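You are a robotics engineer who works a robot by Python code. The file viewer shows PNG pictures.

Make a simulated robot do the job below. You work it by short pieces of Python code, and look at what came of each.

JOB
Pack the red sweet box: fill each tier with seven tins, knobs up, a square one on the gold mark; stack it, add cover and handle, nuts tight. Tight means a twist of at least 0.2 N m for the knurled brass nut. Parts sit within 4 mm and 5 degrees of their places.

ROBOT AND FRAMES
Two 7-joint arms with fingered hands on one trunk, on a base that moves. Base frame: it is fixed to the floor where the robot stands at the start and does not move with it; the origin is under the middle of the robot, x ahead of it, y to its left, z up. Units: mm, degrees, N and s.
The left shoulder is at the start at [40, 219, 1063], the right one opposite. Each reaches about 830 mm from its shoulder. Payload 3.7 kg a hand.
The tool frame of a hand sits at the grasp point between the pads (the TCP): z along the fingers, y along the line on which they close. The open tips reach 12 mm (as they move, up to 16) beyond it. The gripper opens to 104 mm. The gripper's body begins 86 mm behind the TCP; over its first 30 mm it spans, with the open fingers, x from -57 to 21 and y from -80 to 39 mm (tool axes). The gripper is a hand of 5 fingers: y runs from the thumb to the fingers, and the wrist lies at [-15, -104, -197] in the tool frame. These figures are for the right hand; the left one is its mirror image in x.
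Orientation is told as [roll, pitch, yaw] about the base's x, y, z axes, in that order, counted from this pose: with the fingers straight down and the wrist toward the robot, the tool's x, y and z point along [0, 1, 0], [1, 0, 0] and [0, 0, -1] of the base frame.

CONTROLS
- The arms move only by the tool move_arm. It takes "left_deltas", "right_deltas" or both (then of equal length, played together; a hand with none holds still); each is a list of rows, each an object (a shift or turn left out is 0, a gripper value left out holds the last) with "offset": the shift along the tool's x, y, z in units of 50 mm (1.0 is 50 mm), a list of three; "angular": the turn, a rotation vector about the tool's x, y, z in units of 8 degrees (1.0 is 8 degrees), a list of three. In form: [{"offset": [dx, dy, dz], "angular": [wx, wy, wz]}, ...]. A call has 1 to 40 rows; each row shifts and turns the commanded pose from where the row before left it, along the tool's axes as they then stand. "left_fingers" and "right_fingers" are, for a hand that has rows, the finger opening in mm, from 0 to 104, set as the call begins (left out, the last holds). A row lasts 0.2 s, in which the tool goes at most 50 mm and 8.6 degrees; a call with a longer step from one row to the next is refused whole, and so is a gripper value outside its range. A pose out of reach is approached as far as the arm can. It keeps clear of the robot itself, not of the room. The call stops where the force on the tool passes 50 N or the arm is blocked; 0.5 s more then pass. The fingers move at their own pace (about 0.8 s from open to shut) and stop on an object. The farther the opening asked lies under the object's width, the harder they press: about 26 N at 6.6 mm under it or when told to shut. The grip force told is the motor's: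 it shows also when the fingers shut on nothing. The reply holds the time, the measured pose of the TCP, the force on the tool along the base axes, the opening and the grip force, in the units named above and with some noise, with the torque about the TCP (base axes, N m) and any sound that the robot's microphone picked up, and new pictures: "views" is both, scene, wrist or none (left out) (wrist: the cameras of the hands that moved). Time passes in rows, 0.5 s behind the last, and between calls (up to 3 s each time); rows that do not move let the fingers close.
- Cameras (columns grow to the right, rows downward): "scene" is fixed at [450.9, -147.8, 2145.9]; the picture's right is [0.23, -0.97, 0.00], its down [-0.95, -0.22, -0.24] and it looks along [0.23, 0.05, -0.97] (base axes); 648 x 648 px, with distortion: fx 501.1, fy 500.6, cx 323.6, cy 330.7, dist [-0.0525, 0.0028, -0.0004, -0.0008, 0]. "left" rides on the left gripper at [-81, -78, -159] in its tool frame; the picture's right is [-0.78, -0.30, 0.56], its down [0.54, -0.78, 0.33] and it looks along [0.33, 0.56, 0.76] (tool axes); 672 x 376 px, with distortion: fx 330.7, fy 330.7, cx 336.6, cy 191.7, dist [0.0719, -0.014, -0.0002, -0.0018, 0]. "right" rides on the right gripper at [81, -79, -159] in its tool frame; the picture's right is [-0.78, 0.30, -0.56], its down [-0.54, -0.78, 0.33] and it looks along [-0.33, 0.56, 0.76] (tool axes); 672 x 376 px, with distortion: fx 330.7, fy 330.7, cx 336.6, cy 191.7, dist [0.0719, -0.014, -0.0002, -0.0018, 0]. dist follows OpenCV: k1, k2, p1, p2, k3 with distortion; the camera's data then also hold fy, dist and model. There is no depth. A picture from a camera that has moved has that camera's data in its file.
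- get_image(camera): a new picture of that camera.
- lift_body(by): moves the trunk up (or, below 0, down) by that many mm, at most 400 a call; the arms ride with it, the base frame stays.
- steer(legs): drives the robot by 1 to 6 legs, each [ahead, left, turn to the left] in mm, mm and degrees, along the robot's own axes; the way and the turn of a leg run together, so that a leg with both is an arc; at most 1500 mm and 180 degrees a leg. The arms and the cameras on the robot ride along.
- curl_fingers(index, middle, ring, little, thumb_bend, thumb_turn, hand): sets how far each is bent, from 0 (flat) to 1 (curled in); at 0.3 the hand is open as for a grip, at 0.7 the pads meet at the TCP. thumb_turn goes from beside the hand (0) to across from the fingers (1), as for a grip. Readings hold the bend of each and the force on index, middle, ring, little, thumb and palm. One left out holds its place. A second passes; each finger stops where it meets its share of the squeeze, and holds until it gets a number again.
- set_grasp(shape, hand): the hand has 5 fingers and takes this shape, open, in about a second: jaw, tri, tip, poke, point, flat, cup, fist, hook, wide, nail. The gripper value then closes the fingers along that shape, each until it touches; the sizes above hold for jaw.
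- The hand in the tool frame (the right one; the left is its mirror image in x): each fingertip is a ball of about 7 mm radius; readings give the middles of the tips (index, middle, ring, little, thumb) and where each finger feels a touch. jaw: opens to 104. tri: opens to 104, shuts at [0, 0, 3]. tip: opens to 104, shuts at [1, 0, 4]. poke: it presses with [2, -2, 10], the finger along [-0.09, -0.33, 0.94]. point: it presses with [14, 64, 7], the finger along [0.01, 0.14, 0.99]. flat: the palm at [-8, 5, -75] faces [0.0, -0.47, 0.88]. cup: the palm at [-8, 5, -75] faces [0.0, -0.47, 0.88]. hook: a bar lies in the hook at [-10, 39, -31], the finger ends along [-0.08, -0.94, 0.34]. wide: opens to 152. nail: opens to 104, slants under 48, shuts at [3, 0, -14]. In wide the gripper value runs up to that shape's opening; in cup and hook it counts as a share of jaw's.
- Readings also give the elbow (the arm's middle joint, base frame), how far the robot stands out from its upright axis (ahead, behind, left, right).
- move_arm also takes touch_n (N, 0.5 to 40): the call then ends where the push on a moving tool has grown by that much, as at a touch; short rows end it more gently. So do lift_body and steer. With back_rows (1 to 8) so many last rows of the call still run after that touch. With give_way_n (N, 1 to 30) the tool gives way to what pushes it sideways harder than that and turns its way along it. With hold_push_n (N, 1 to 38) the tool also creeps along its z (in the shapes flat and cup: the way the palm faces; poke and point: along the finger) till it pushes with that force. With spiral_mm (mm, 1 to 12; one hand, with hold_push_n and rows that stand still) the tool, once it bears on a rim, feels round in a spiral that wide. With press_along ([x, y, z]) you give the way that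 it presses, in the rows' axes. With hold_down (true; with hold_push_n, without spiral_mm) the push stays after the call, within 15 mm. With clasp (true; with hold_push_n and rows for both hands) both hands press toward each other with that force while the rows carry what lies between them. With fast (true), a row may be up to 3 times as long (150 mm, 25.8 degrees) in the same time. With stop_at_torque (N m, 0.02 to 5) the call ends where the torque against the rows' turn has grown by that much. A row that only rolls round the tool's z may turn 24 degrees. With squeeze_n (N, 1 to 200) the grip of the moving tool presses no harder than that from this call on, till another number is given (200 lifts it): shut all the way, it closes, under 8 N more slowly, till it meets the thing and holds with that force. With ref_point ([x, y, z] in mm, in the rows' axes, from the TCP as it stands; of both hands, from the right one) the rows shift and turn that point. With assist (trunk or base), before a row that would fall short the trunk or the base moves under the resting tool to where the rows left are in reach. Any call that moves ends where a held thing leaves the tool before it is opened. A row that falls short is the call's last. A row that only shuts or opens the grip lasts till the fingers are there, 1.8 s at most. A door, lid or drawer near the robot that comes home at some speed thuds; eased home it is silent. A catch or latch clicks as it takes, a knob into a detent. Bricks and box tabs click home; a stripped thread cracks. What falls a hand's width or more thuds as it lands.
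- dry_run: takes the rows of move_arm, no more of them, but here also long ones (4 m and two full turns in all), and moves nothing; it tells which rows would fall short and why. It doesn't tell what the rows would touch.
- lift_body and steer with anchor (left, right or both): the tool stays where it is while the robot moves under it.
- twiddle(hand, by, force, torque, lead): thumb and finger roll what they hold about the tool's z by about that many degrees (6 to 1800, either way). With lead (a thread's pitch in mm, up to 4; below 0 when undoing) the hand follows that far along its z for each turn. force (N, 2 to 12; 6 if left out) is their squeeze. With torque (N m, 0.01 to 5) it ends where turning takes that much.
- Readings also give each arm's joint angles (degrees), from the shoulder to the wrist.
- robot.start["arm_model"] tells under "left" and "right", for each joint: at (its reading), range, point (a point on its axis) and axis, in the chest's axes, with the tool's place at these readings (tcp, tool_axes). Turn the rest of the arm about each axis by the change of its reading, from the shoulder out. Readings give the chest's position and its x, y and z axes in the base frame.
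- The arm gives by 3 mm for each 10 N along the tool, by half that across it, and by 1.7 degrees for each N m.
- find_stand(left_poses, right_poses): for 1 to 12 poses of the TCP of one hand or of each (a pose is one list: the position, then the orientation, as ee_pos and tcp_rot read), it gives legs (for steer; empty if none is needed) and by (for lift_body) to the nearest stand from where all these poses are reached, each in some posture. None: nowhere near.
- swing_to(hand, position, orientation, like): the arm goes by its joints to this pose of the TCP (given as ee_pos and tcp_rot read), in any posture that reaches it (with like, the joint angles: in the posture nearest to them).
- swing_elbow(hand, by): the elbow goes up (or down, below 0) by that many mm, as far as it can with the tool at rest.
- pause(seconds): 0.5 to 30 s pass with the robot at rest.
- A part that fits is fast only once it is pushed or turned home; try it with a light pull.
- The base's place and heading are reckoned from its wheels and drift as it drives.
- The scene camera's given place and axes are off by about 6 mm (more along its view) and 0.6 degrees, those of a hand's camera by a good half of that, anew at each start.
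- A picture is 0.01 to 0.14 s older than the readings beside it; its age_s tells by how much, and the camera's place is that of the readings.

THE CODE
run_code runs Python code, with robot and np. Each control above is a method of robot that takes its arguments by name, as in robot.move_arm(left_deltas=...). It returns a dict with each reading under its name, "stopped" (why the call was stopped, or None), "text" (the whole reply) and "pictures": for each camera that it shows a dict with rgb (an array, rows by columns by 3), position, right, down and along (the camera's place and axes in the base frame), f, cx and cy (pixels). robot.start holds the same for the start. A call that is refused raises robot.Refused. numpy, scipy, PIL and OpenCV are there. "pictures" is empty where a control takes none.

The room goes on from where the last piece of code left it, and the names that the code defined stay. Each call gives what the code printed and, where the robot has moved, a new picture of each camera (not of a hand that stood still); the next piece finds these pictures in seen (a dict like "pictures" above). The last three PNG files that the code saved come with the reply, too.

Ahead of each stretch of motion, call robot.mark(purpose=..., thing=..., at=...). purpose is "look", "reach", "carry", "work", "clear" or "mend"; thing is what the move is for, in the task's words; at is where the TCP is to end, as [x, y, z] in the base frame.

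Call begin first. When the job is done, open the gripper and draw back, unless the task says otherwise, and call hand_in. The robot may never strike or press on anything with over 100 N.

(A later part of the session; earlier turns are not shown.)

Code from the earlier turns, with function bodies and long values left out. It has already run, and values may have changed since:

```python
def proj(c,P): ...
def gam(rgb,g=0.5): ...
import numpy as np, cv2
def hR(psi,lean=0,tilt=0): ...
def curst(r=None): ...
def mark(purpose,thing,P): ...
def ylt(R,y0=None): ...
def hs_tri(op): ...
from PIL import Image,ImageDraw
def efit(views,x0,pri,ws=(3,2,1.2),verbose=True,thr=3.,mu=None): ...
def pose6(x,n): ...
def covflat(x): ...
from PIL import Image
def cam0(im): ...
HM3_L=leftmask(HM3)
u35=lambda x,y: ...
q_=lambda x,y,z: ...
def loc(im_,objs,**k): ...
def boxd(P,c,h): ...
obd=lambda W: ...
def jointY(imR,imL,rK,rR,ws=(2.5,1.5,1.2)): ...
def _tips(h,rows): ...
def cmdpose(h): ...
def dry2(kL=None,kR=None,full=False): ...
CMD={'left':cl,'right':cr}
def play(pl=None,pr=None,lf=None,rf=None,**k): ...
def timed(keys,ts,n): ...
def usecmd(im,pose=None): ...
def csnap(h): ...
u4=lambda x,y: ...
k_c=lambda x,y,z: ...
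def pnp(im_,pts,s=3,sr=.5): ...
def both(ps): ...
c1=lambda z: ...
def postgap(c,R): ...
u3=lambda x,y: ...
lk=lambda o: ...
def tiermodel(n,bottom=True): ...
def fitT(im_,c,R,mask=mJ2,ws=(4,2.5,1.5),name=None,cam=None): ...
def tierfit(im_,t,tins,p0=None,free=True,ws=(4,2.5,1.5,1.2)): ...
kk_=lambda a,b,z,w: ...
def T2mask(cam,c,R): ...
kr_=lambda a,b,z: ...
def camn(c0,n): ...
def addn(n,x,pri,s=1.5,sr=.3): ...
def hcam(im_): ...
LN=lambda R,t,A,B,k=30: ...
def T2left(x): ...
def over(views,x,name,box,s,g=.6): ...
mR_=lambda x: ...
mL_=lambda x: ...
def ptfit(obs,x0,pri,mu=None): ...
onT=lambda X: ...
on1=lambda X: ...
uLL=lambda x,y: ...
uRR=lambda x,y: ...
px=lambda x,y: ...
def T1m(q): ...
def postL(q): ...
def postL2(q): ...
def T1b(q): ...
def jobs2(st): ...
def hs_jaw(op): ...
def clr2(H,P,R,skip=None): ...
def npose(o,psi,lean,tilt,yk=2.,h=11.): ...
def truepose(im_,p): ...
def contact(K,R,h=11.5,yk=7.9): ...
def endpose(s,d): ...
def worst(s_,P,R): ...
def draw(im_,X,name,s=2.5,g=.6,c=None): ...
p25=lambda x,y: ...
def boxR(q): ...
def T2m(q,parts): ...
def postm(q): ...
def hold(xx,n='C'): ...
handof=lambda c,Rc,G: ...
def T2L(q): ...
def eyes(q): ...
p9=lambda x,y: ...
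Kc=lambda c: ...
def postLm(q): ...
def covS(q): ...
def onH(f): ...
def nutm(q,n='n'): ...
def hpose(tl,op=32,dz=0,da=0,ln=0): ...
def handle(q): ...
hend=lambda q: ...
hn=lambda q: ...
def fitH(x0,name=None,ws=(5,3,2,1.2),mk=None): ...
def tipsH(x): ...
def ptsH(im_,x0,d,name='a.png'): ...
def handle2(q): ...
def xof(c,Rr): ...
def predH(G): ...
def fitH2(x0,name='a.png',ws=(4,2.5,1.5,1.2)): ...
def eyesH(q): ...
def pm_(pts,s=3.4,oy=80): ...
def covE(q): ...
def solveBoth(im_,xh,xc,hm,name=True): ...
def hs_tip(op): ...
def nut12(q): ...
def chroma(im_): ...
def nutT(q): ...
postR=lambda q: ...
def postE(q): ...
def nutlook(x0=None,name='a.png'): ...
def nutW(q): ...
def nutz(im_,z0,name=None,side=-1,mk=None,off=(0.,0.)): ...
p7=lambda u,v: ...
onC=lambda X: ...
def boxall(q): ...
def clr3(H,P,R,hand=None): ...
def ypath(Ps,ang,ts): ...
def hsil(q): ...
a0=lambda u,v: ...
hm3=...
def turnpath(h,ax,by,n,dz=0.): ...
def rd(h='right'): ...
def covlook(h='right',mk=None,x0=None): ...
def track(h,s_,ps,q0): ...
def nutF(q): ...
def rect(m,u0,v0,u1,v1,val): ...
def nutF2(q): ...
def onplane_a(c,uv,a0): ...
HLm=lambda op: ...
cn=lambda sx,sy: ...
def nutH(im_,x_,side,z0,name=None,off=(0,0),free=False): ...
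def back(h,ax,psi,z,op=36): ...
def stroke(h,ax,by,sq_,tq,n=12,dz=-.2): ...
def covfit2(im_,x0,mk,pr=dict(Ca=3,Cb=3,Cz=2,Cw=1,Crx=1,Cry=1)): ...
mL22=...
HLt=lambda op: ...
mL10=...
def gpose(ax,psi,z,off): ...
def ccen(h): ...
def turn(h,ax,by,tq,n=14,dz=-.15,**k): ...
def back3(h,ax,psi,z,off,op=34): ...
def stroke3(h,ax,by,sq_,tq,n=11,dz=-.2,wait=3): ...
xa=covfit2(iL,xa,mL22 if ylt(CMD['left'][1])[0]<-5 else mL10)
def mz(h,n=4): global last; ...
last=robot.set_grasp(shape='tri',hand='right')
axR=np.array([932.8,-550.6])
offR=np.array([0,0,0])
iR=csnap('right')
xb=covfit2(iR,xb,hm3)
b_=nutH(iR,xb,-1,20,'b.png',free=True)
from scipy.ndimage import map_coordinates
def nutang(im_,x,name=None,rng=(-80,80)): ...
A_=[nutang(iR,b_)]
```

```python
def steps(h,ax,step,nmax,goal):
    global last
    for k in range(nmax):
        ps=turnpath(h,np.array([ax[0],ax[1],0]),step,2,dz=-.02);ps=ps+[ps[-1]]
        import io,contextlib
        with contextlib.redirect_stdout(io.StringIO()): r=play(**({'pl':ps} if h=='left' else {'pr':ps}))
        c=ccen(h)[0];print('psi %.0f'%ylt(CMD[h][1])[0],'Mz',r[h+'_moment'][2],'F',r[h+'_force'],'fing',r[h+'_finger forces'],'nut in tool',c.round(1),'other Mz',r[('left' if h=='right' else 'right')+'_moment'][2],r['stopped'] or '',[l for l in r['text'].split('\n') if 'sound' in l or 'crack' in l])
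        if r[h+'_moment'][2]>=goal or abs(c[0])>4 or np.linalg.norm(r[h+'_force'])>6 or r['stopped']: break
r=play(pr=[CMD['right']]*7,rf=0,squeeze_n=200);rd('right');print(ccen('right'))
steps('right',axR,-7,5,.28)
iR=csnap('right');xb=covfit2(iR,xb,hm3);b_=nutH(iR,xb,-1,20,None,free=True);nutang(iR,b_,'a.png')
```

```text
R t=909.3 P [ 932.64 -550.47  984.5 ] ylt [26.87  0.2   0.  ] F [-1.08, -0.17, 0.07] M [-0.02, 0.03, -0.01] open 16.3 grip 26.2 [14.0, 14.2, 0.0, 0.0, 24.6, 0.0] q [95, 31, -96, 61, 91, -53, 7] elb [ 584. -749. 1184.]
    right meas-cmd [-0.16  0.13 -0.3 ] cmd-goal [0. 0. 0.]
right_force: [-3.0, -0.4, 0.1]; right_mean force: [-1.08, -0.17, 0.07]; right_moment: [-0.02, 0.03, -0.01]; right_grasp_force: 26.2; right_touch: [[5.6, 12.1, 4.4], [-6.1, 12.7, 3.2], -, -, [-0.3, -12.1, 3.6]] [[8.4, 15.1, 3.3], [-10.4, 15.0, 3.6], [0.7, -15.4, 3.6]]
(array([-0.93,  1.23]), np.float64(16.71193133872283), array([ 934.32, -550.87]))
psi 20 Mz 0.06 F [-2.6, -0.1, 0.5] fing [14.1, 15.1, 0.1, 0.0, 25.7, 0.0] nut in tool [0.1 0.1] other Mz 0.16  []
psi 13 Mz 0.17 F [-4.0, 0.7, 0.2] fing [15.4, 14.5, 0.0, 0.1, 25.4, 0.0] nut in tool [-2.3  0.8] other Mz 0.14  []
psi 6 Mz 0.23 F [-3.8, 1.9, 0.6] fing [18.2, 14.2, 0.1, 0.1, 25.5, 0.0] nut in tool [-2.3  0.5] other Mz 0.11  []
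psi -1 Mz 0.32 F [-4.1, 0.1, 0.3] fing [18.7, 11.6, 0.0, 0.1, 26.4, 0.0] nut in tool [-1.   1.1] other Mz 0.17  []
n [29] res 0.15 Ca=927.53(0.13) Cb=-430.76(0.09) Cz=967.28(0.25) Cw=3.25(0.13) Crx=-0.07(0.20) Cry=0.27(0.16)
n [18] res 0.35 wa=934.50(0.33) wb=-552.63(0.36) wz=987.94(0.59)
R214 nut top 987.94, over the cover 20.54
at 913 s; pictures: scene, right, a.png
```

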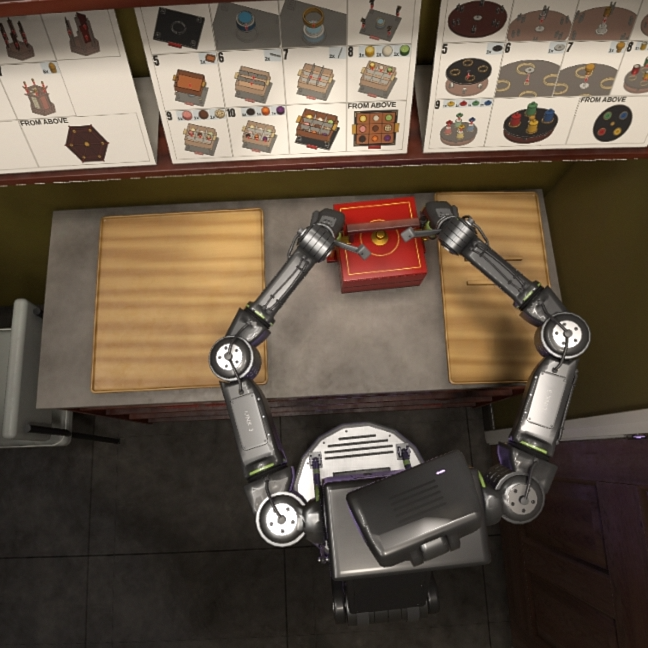

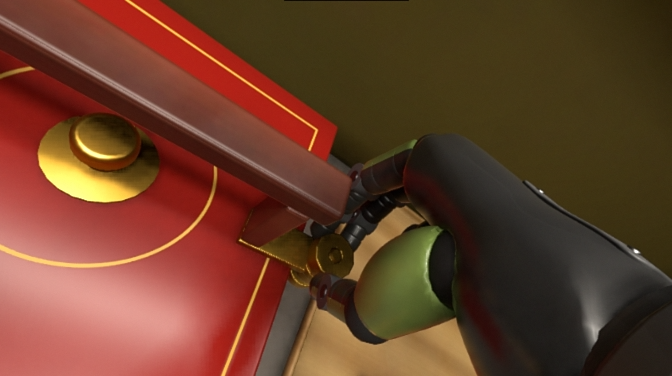

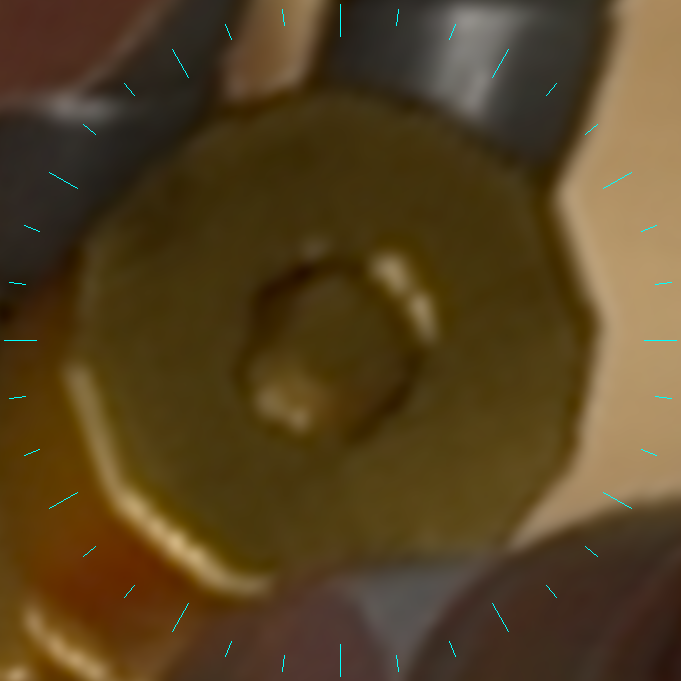

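```python
mz('right',4)
CMD['left']=cmdpose('left');print(CMD['left'][0],ccen('left'))
iL=csnap('left');xa=covfit2(iL,xa,mL22);a_=nutH(iL,xa,1,20,None,free=True);nutang(iL,a_,'a.png')
```

```text
Mz [0.32, 0.35, 0.38, 0.36] mean 0.352
[ 916.05 -309.02  986.  ] (array([1.73, 0.75]), np.float64(17.418619647101103), array([ 917.3, -307.6]))
n [54] res 0.14 Ca=924.80(0.06) Cb=-429.59(0.07) Cz=967.40(0.15) Cw=3.86(0.06) Crx=0.09(0.22) Cry=0.07(0.23)
n [17] res 0.48 wa=916.57(0.43) wb=-307.59(0.26) wz=988.49(0.60)
L215 nut top 988.49, over the cover 20.88
at 914 s; pictures: scene, a.png
```

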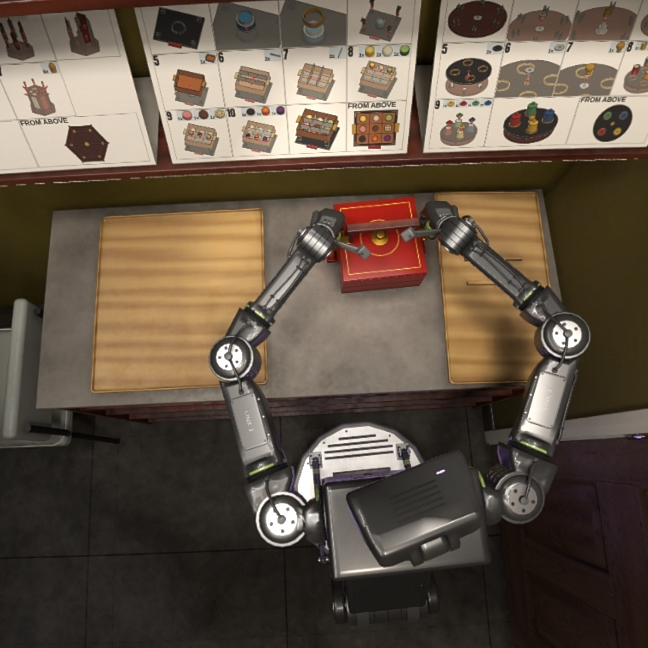

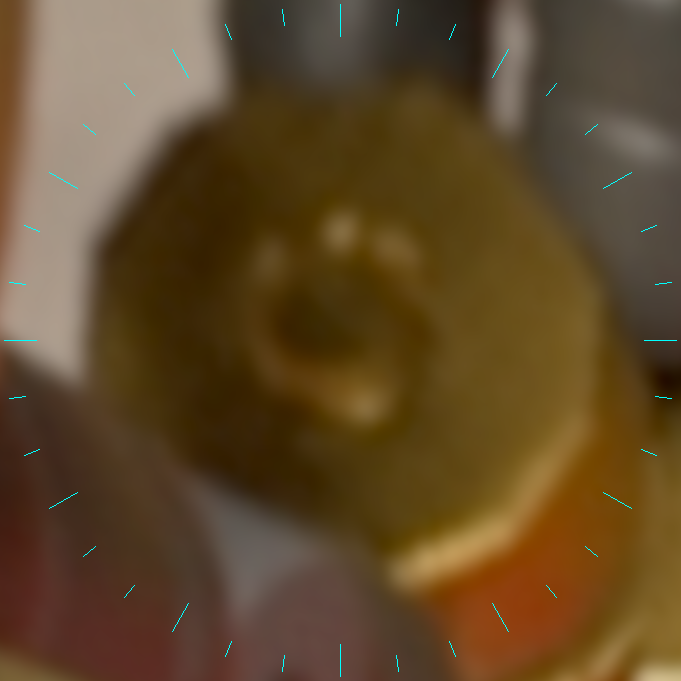

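```python
axL=np.array([916.9,-307.6])
r=back3('left',axL,24,985.8,np.array([0,.6,0]));print('right Mz',r['right_moment'],r['right_force'])
r=play(pl=[CMD['left']]*7,lf=0,squeeze_n=200);rd('left');print(ccen('left'))
steps('left',axL,-7,6,.29)
mz('left',3);print('right',last['right_moment'],last['right_force'])
iL=csnap('left');xa=covfit2(iL,xa,mL22 if ylt(CMD['left'][1])[0]<-8 else mL10);a_=nutH(iL,xa,1,20,None,free=True);nutang(iL,a_,'a.png')
```

```text
L t=916.7 P [ 917.37 -305.97  987.1 ] ylt [23.87 -0.1  -0.1 ] F [-0.8, 0.6, -0.2] M [-0.01, -0.02, 0.0] open 34.9 grip 0.1 [0.0, 0.0, 0.0, 0.0, 0.1, 0.0] q [93, 8, -90, 56, 57, -79, 72] elb [ 590. -140. 1174.]
    left meas-cmd [1.02 1.87 1.3 ] cmd-goal [0. 0. 0.]
right Mz [-0.03, 0.04, 0.31] [-2.8, 1.0, 0.5]
L t=919.4 P [ 916.12 -306.33  986.1 ] ylt [23.97 -0.1  -0.1 ] F [-0.18, 0.78, 0.0] M [0.04, 0.0, -0.04] open 18.3 grip 26.0 [11.6, 14.8, 0.1, 0.1, 23.4, 0.1] q [93, 8, -90, 56, 56, -79, 72] elb [ 590. -140. 1174.]
    left meas-cmd [-0.23  1.51  0.3 ] cmd-goal [0. 0. 0.]
left_force: [-4.0, 3.0, 0.3]; left_mean force: [-0.18, 0.78, 0.0]; left_moment: [0.04, 0.0, -0.04]; left_grasp_force: 26.0; left_touch: [[-6.5, 13.3, 2.6], [6.0, 11.9, 3.0], -, -, [-0.3, -11.8, 1.8]] [[-8.7, 17.1, 3.1], [7.9, 15.4, 3.4], [1.3, -15.9, 1.0]]
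(array([-1.95,  1.13]), np.float64(17.337820614785414), array([ 918.18, -309.16]))
psi 17 Mz 0.03 F [-4.1, 4.3, -0.5] fing [12.5, 14.0, 0.0, 0.0, 23.4, 0.0] nut in tool [-1.9  1.3] other Mz 0.23  []
psi 10 Mz 0.08 F [-5.4, 6.5, 0.2] fing [12.7, 14.5, 0.1, 0.0, 23.8, 0.0] nut in tool [-3.3  0.9] other Mz 0.21  []
Mz [0.08, 0.11, 0.11] mean 0.100
right [-0.01, 0.02, 0.22] [-0.6, -1.9, 0.3]
n [33] res 0.06 Ca=924.25(0.19) Cb=-433.08(0.15) Cz=967.45(0.52) Cw=3.60(0.11) Crx=-0.28(0.21) Cry=0.23(0.19)
n [18] res 0.50 wa=916.72(0.30) wb=-311.26(0.39) wz=987.85(0.60)
L216 nut top 987.85, over the cover 20.97
at 922 s; pictures: scene, left, a.png
```

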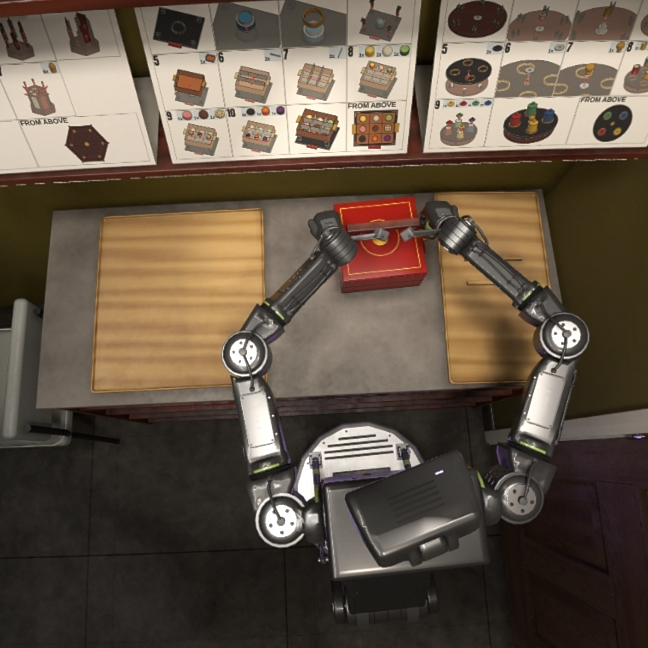

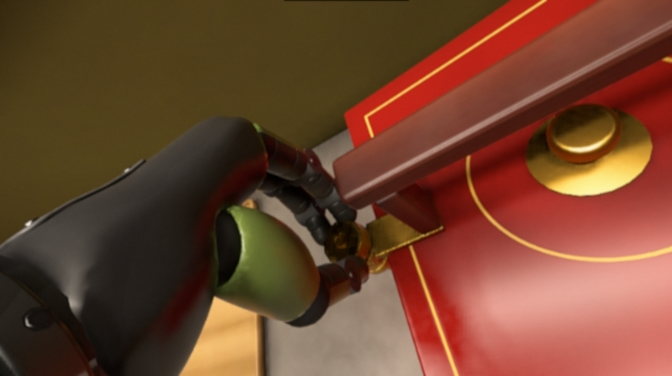

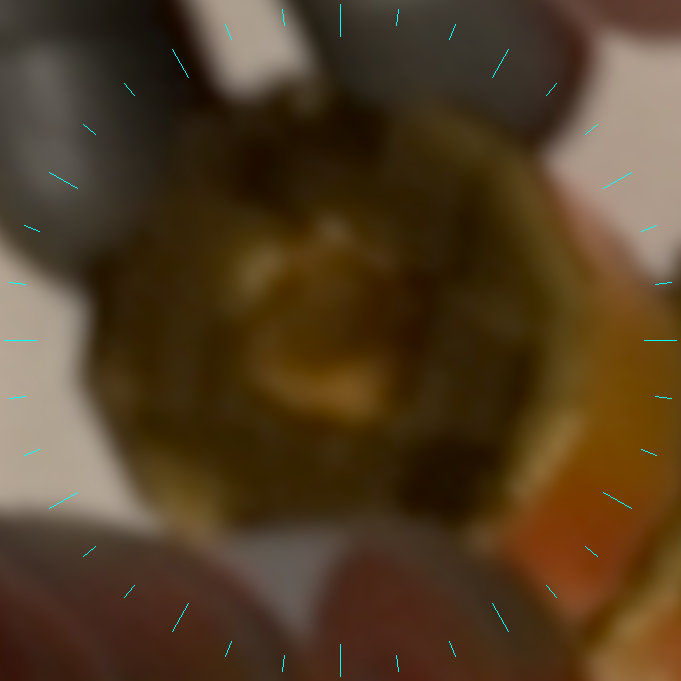

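```python
r=play(pl=[CMD['left']]*2,lf=34);print(r['right_moment'],r['right_force'])
print(cmdpose('left')[0]-CMD['left'][0]);CMD['left']=cmdpose('left')
iL=csnap('left');xa=covfit2(iL,xa,mL10);a_=nutH(iL,xa,1,20,None,free=True);nutang(iL,a_,'a.png');print(CMD['left'][0],r['left_fingertips'])
```

```text
L t=924.8 P [ 915.76 -303.3   985.8 ] ylt [10.27  0.    0.2 ] F [-0.55, 0.35, 0.17] M [-0.01, 0.02, -0.02] open 36.1 grip 0.0 [0.1, 0.1, 0.0, 0.0, 0.1, 0.0] q [92, 13, -87, 60, 58, -73, 59] elb [ 586. -117. 1168.]
    left meas-cmd [-0.55  4.4   0.04] cmd-goal [0. 0. 0.]
[0.04, 0.01, 0.23] [-2.3, 1.5, 0.0]
[-0.17 -0.14  0.24]
n [33] res 0.06 Ca=924.44(0.20) Cb=-434.62(0.15) Cz=967.85(0.53) Cw=3.73(0.11) Crx=0.06(0.21) Cry=0.09(0.19)
n [18] res 0.19 wa=916.80(0.30) wb=-312.96(0.38) wz=989.05(0.59)
L217 nut top 989.05, over the cover 21.05
[ 916.14 -307.85  986.  ] [[-8.2, 23.7, 4.2], [8.5, 24.0, 3.8], [24.5, -6.9, -55.8], [35.4, -8.4, -61.8], [0.4, -25.3, 3.2]]
at 925 s; pictures: scene, left, a.png
```

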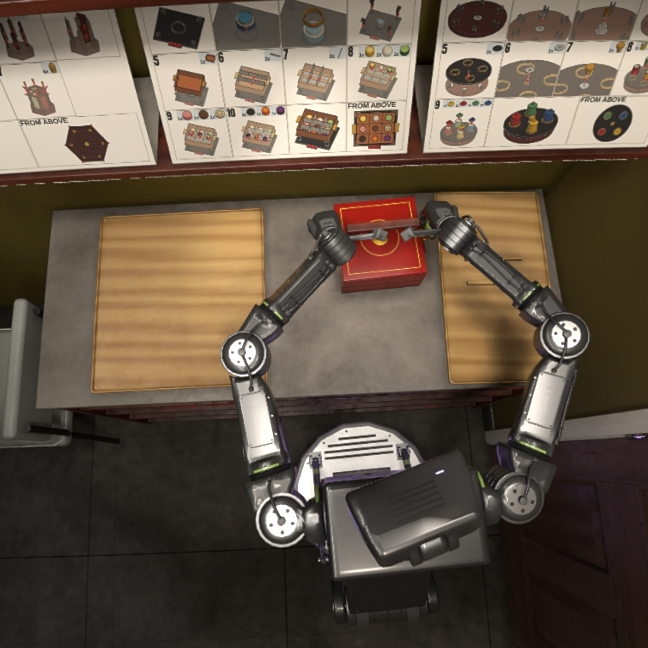

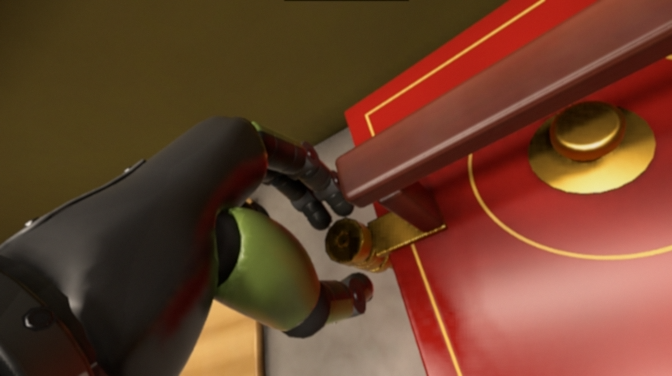

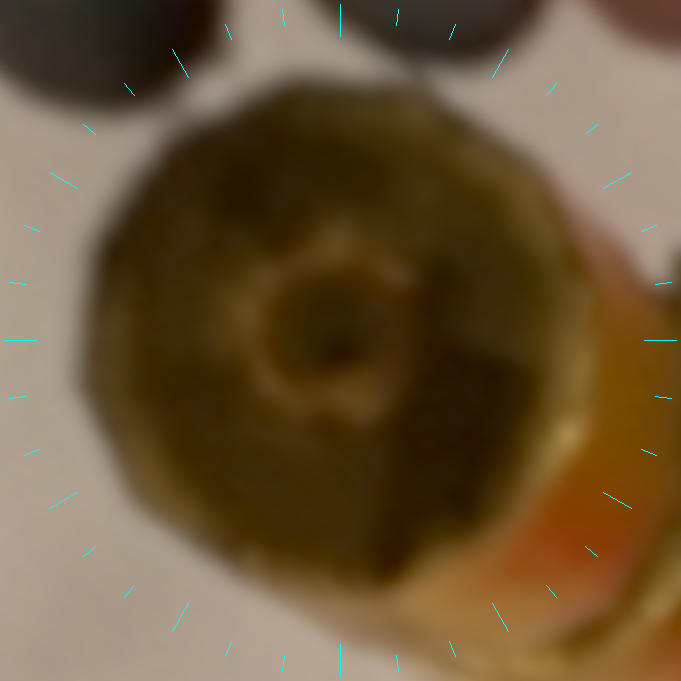

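```python
axL=np.array([916.7,-308.2])
r=back3('left',axL,24,985.8,np.array([.6,.6,0]),op=34);print('right Mz',r['right_moment'],r['right_force'])
print('drift',cmdpose('left')[0]-CMD['left'][0]);CMD['left']=cmdpose('left')
iL=csnap('left')
mL24=HM3_L|(cv2.fillPoly(np.zeros((376,672),np.uint8),[np.array([(325,180),(672,95),(672,225),(450,250),(450,290),(325,290)])],1)>0)
x1=dict(xa);x1.update(Ca=924.6,Cb=-429.8)
xa=efit([(iL,cam0(iL),covflat,mL24)],x1,dict(Ca=3,Cb=3,Cz=1,Cw=.3,Crx=.15,Cry=.15),ws=(4,2.5,1.2));Rc_,tc_=pose6(xa,'C');print(tc_+Rc_@[0,122.1,0],CMD['left'][0])
over([(iL,cam0(iL),covflat,None)],xa,'a.png',[np.array([280,0,672,376])],2.6,g=.7)
```

```text
L t=926.1 P [ 916.44 -309.13  986.  ] ylt [23.97 -0.2   0.4 ] F [-0.5, 0.4, -0.4] M [0.03, 0.03, 0.03] open 36.1 grip 0.0 [0.0, 0.0, 0.1, 0.0, 0.0, 0.1] q [92, 7, -88, 55, 56, -80, 71] elb [ 591. -144. 1173.]
    left meas-cmd [ 0.04 -0.14  0.2 ] cmd-goal [0. 0. 0.]
right Mz [0.02, 0.01, 0.21] [-1.9, -0.1, -1.0]
drift [ 0.04  0.02 -0.8 ]
n [37] res 0.11 Ca=925.39(0.10) Cb=-430.51(0.14) Cz=966.33(0.27) Cw=4.11(0.09) Crx=0.12(0.11) Cry=0.07(0.12)
[ 916.64 -308.72  966.59] [ 916.43 -308.98  985.  ]
at 926 s; pictures: scene, left, a.png
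```

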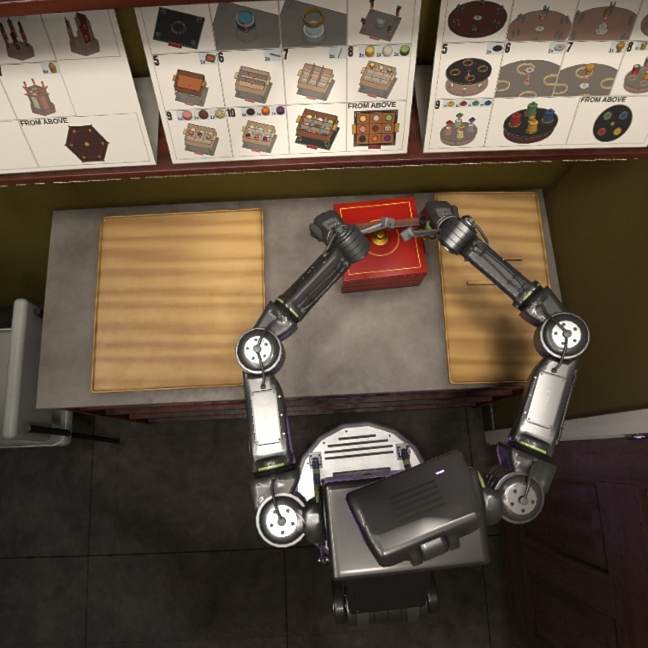

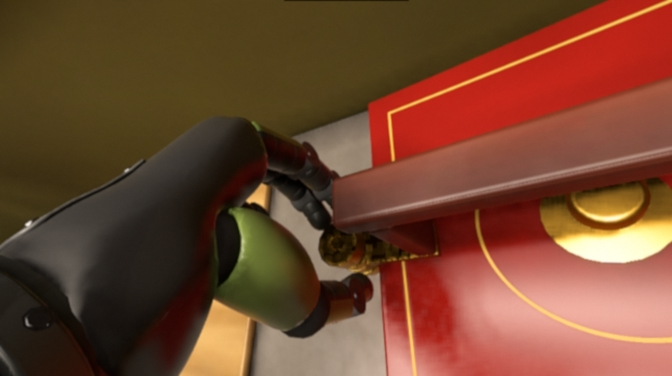

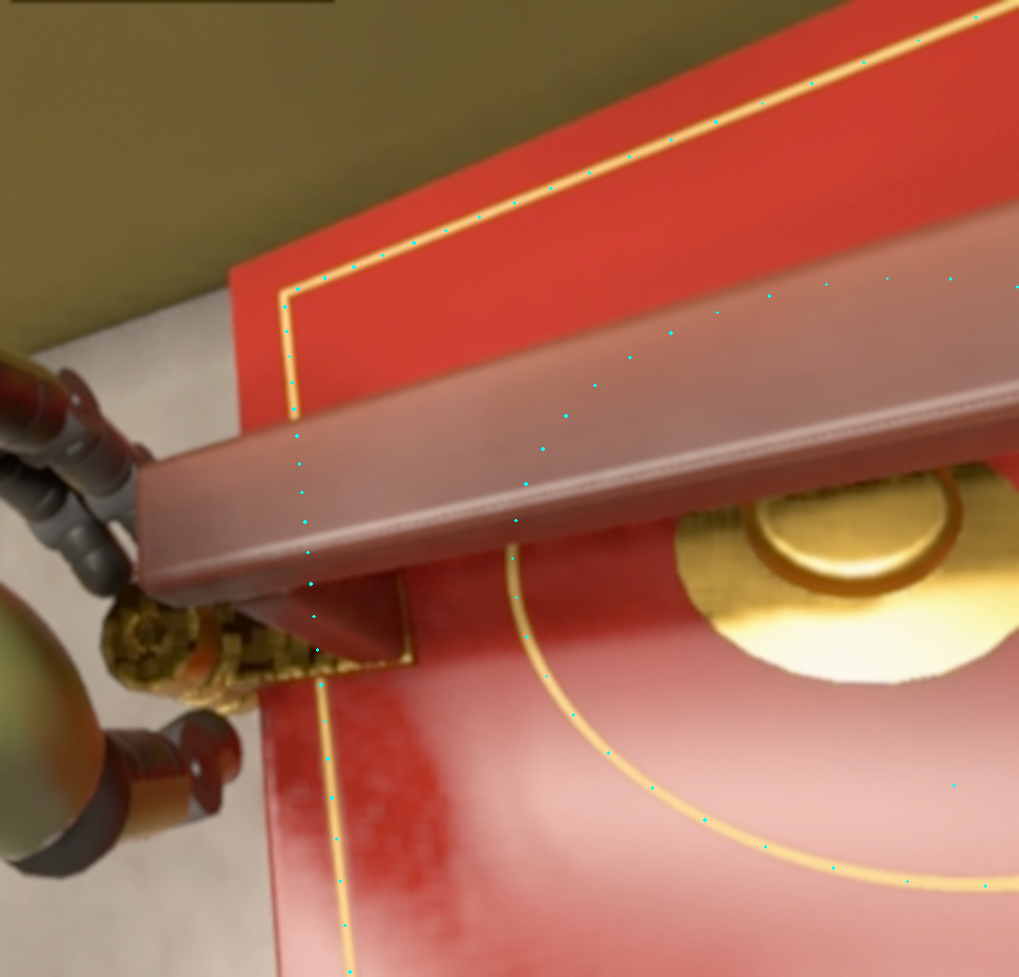

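```python
r=play(pl=[CMD['left']]*6,lf=0,squeeze_n=23);rd('left');print(ccen('left'))
axL=np.array([916.8,-308.1])
steps('left',axL,-7,6,.29)
mz('left',3);print('right',last['right_moment'],last['right_force'])
iL=csnap('left');xa=covfit2(iL,xa,mL22 if ylt(CMD['left'][1])[0]<-8 else mL10);a_=nutH(iL,xa,1,20,None,free=True);nutang(iL,a_,'a.png')
```

```text
L t=928.6 P [ 917.85 -308.93  985.6 ] ylt [23.87 -0.2   0.3 ] F [1.05, 0.3, -0.03] M [0.05, -0.04, 0.05] open 18.3 grip 23.7 [10.2, 11.2, 0.0, 0.0, 18.0, 0.0] q [92, 7, -88, 55, 56, -80, 71] elb [ 591. -144. 1173.]
    left meas-cmd [1.42 0.05 0.6 ] cmd-goal [0. 0. 0.]
left_force: [2.0, 0.4, 0.4]; left_mean force: [1.05, 0.3, -0.03]; left_moment: [0.05, -0.04, 0.05]; left_grasp_force: 23.7; left_touch: [[-7.4, 11.9, 3.5], [8.0, 12.7, 3.7], -, -, [1.2, -11.0, 2.0]] [[-8.4, 16.5, 3.3], [10.4, 16.4, 4.5], [-0.8, -17.2, 1.8]]
(array([0.92, 0.89]), np.float64(18.175554279233133), array([ 916.88, -307.78]))
psi 17 Mz 0.16 F [0.7, 1.2, 0.8] fing [11.0, 12.8, 0.1, 0.0, 20.5, 0.0] nut in tool [0.8 1.2] other Mz 0.21  []
psi 10 Mz 0.14 F [0.2, 1.4, 0.7] fing [11.7, 13.0, 0.0, 0.1, 19.8, 0.1] nut in tool [0.9 1.4] other Mz 0.22  []
psi 3 Mz 0.25 F [-1.3, 3.6, 0.4] fing [11.0, 16.8, 0.1, 0.0, 19.8, 0.1] nut in tool [-1.4  0.8] other Mz 0.28  []
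psi -4 Mz 0.27 F [-2.6, 3.5, 1.1] fing [11.3, 17.8, 0.0, 0.1, 21.9, 0.1] nut in tool [-1.3  1.1] other Mz 0.24  []
psi -11 Mz 0.35 F [-0.8, 4.9, -0.4] fing [12.4, 18.6, 0.1, 0.1, 22.2, 0.1] nut in tool [-1.9  1.1] other Mz 0.26  []
Mz [0.35, 0.33, 0.3] mean 0.327
right [0.01, 0.02, 0.26] [-1.5, 2.4, -0.3]
n [51] res 0.23 Ca=922.22(0.06) Cb=-433.88(0.07) Cz=966.88(0.14) Cw=3.30(0.06) Crx=-0.15(0.23) Cry=0.14(0.25)
n [17] res 0.49 wa=915.47(0.41) wb=-312.10(0.28) wz=987.84(0.60)
L219 nut top 987.84, over the cover 21.27
at 934 s; pictures: scene, left, a.png
```

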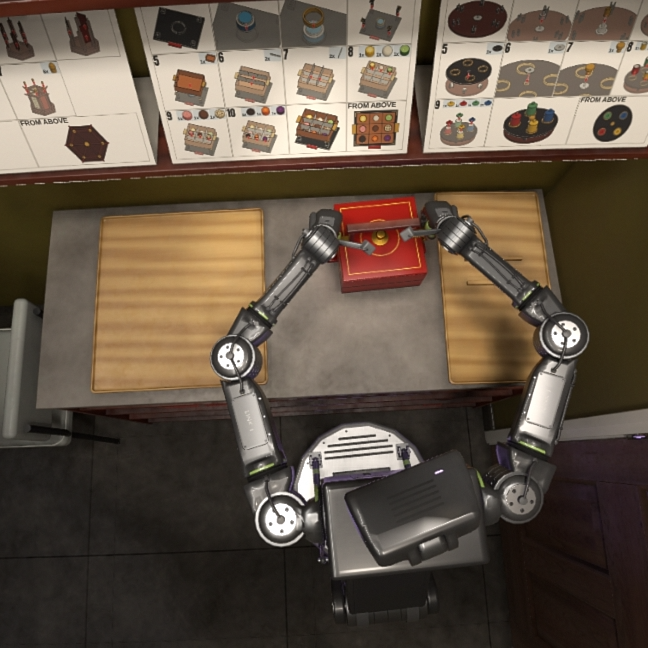

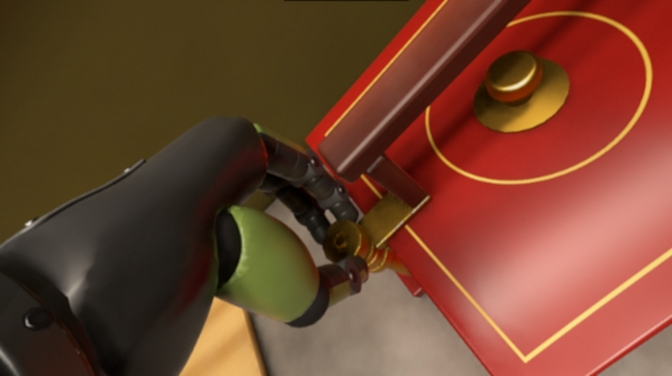

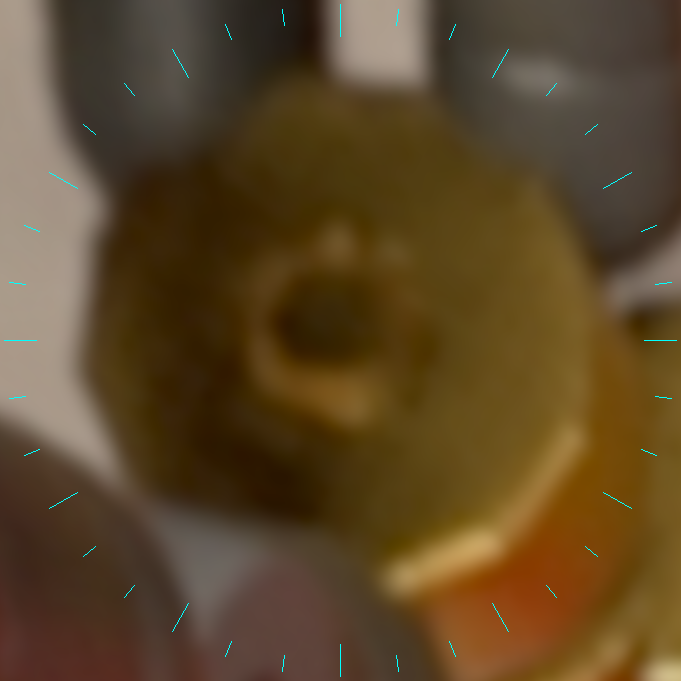

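```python
CMD['left']=cmdpose('left');CMD['right']=cmdpose('right')
(PL,RL),(PR,RR)=CMD['left'],CMD['right'];aL,aR=ylt(RL)[0],ylt(RR)[0];print(PL,aL,PR,aR)
EL=np.array([835.,-232,1055]);ER=np.array([855.,-632,1055])
pl=ypath([PL,PL+[-1,2,24],PL+[-25,30,52],EL],[(aL,0,0),(aL,0,0),(-14,0,0),(-18,0,0)],[0,4,8,13]);pl=[pl[0]]+pl
pr=ypath([PR,PR+[0,-2,24],PR+[-24,-32,52],ER],[(aR,0,0),(aR+2,0,0),(10,0,0),(20,0,0)],[0,4,8,13]);pr=[pr[0]]+pr
print([min(clr3(HLt(60),P,R).values()) for P,R in pl]);print([min(clr3(hs_tri(60),P,R).values()) for P,R in pr])
d=dry2(pl,pr);print(d);assert d.startswith('every row')
print(worst(curst(),ER,hR(20)))
mark('clear','brass nuts',ER)
r=play(pl=pl,pr=pr,lf=60,rf=60)
```

```text
[ 916.51 -308.9   985.  ] -11.005105061236753 [ 932.92 -550.76  985.  ] -1.0112109191909482
[6.5, 6.5, 9.0, 15.3, 19.0, 19.6, 19.8, 21.9, 27.8, 35.1, 42.3, 54.4, 69.0, 81.2, 86.3]
[8.6, 8.6, 10.8, 16.6, 24.2, 29.1, 29.8, 30.0, 32.3, 37.0, 44.3, 56.3, 70.5, 82.4, 87.4]
every row is in reach
(np.float64(52.12996904421672), np.float64(-842.2404226998447))
L t=939.1 P [ 834.53 -231.92 1054.7 ] ylt [-18.13  -0.     0.4 ] F [0.2, 0.2, 0.1] M [-0.02, 0.01, -0.01] open 60.2 grip 0.1 [0.0, 0.1, 0.0, 0.0, 0.0, 0.0] q [94, 37, -79, 86, 75, -72, 30] elb [ 529.    9. 1182.]
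R t=939.1 P [ 855.51 -632.09 1054.2 ] ylt [19.77  0.1  -0.2 ] F [1.0, 0.0, 0.1] M [0.0, -0.01, 0.02] open 61.5 grip 0.1 [0.1, 0.0, 0.0, 0.0, 0.0, 0.0] q [107, 51, -97, 86, 88, -61, 20] elb [ 515. -844. 1218.]
    left meas-cmd [-0.47  0.08 -0.3 ] cmd-goal [0. 0. 0.]
    right meas-cmd [ 0.51 -0.09 -0.8 ] cmd-goal [0. 0. 0.]
at 939 s; pictures: scene, right, left
```

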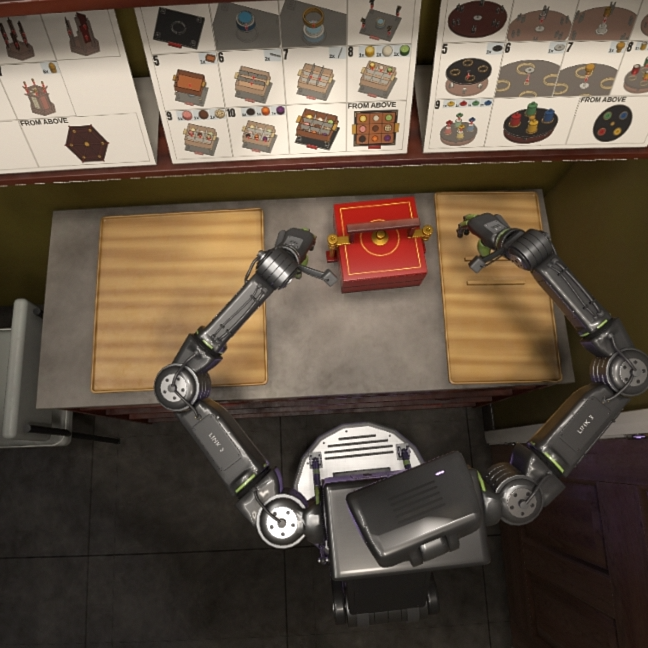

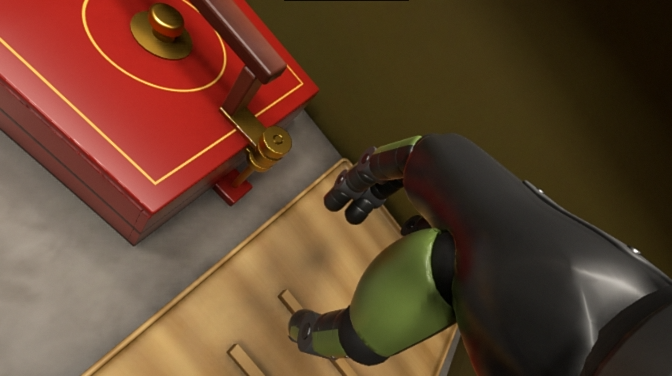

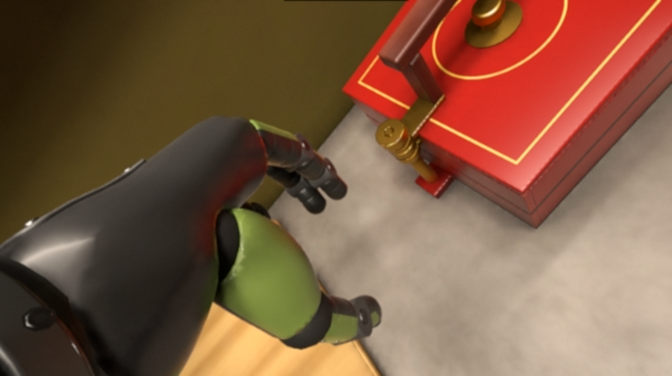

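```python
def both():
    global xa,xb
    iL=csnap('left');iR=csnap('right');x1=dict(xa);x1.update(Ca=924.8,Cb=-429.6,Cz=967.2,Cw=3.9,Crx=0,Cry=0)
    pr_=dict(Ca=3,Cb=3,Cz=2,Cw=1,Crx=1,Cry=1)
    xa=efit([(iL,cam0(iL),covflat,HM3_L)],x1,pr_,ws=(3,1.5,1.2));xb=efit([(iR,cam0(iR),covflat,hm3)],x1,pr_,ws=(3,1.5,1.2))
    a_=nutH(iL,xa,1,20.5,None,free=True);b_=nutH(iR,xb,-1,20.5,None,free=True)
    return [nutang(iL,a_).resize((450,450)),nutang(iR,b_).resize((450,450))],iL,iR
A1,iL,iR=both()
last=robot.pause(seconds=10)
A2,iL,iR=both()
S_=Image.new('RGB',(900,900))
for i,a in enumerate(A1+A2): S_.paste(a,(450*(i%2),450*(i//2)))
S_.save('a.png')
Image.fromarray(gam(iL['c']['rgb'],.7)).crop((330,0,672,240)).resize((1197,840),Image.BICUBIC).save('b.png')
Image.fromarray(gam(iR['c']['rgb'],.7)).crop((0,0,342,260)).resize((1197,910),Image.BICUBIC).save('c.png')
```

```text
n [74] res 0.10 Ca=925.22(0.33) Cb=-429.72(0.19) Cz=967.21(0.54) Cw=3.93(0.09) Crx=0.05(0.26) Cry=-0.16(0.19)
n [58] res 0.15 Ca=925.84(0.25) Cb=-429.96(0.22) Cz=965.78(0.44) Cw=3.92(0.09) Crx=-0.12(0.29) Cry=0.39(0.16)
n [18] res 0.26 wa=916.96(0.48) wb=-307.64(0.17) wz=989.21(0.58)
L220 nut top 989.21, over the cover 21.91
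n [18] res 0.37 wa=934.14(0.48) wb=-551.39(0.19) wz=987.47(0.60)
R221 nut top 987.47, over the cover 21.49
n [74] res 0.10 Ca=925.80(0.33) Cb=-429.95(0.19) Cz=967.16(0.54) Cw=3.94(0.09) Crx=0.01(0.26) Cry=-0.24(0.19)
n [58] res 0.16 Ca=925.77(0.25) Cb=-429.99(0.22) Cz=965.58(0.44) Cw=3.97(0.09) Crx=-0.19(0.30) Cry=0.41(0.16)
n [18] res 0.20 wa=917.52(0.48) wb=-307.80(0.17) wz=989.00(0.57)
L222 nut top 989.00, over the cover 21.85
n [18] res 0.29 wa=934.26(0.48) wb=-551.54(0.18) wz=987.22(0.60)
R223 nut top 987.22, over the cover 21.29
at 949 s; pictures: scene, a.png, b.png, c.png
```

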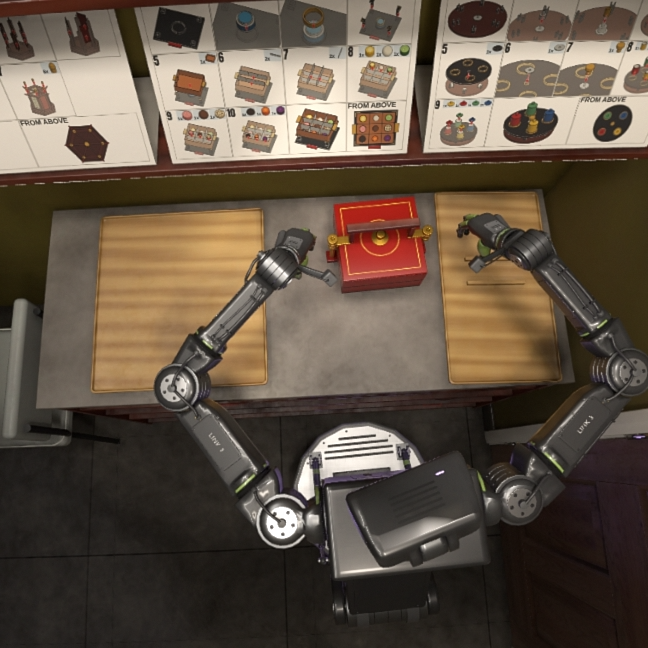

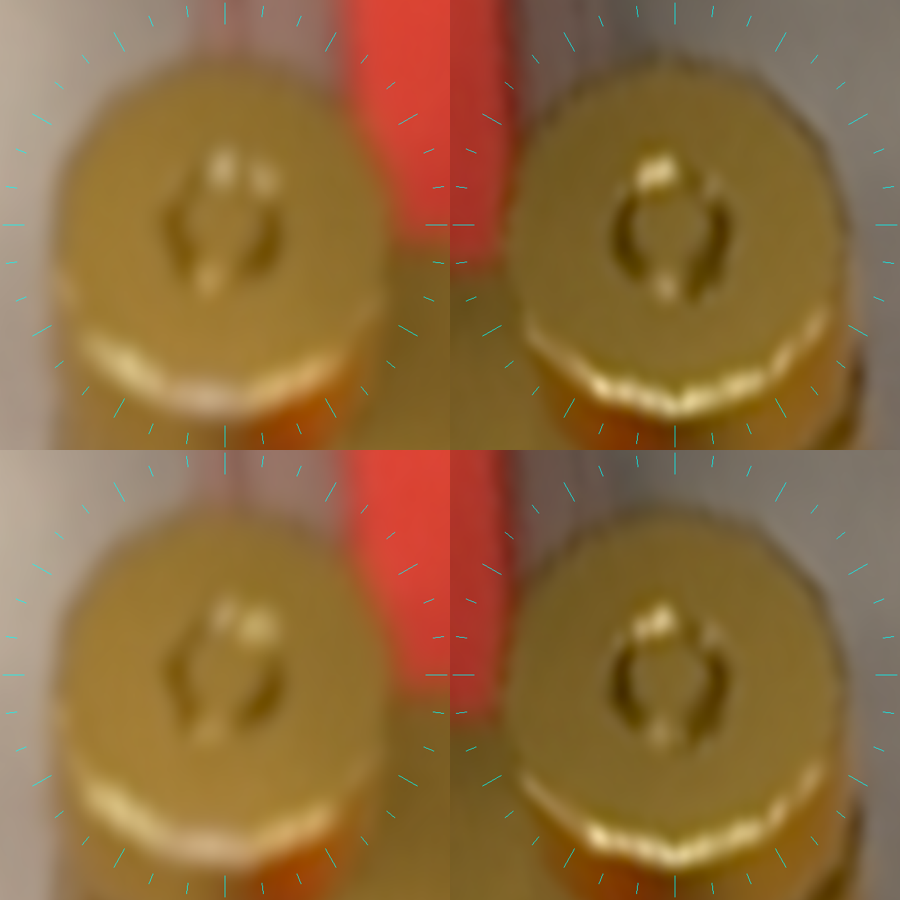

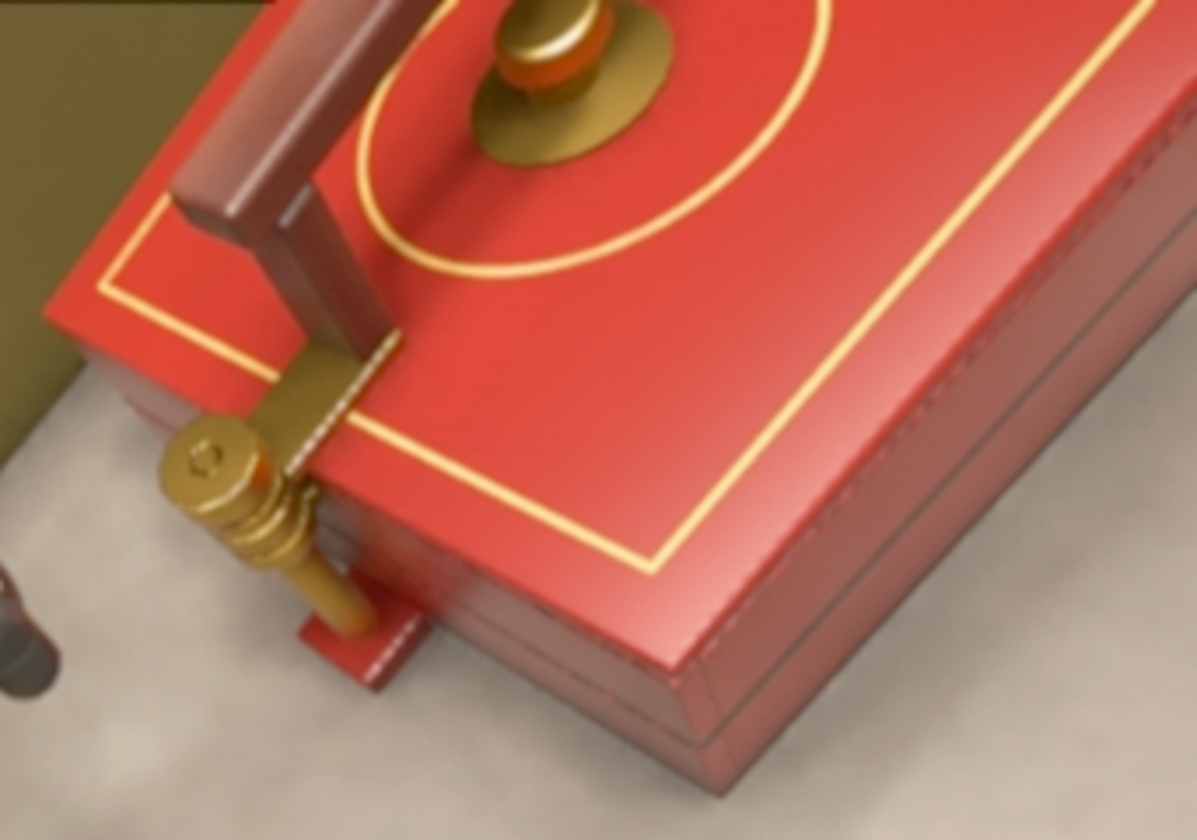

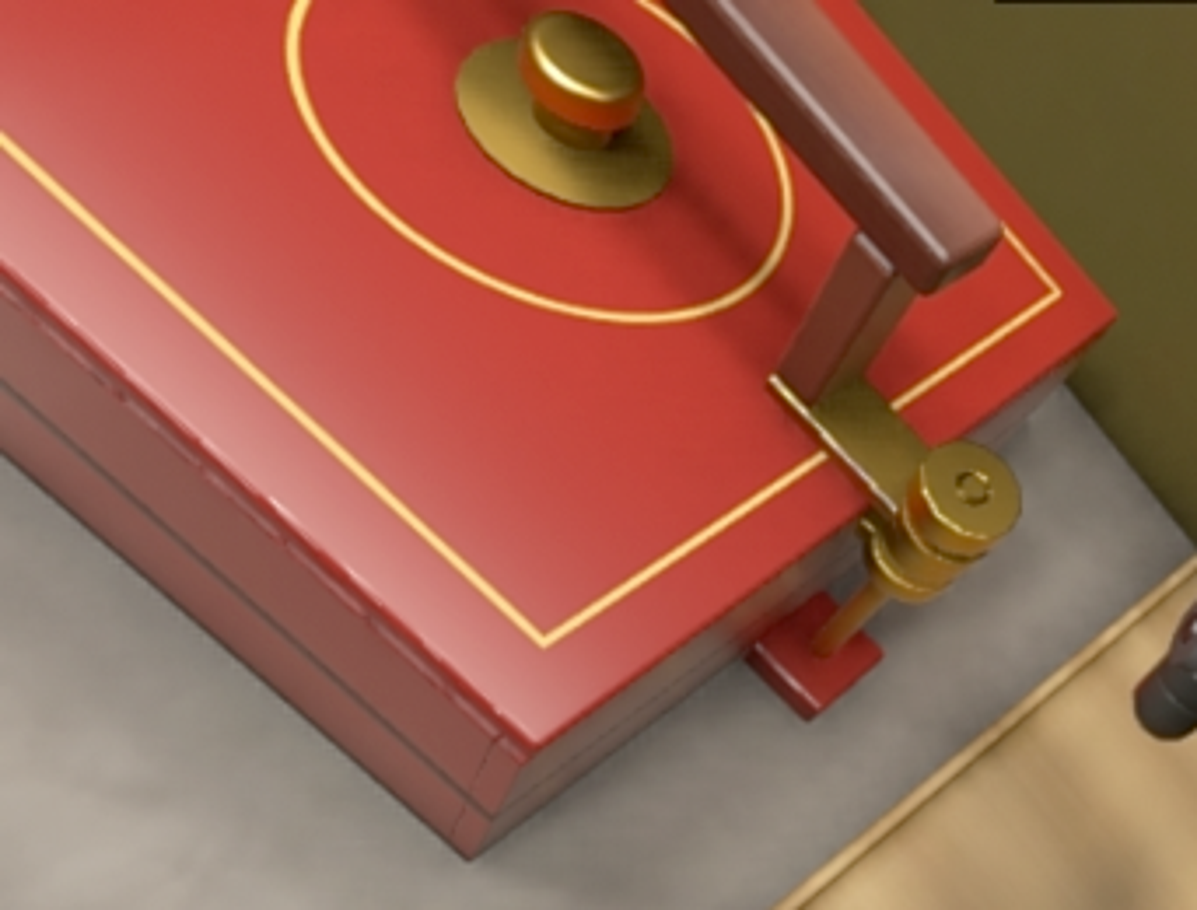

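Request:
hand_in()

```text
Handed in.
```

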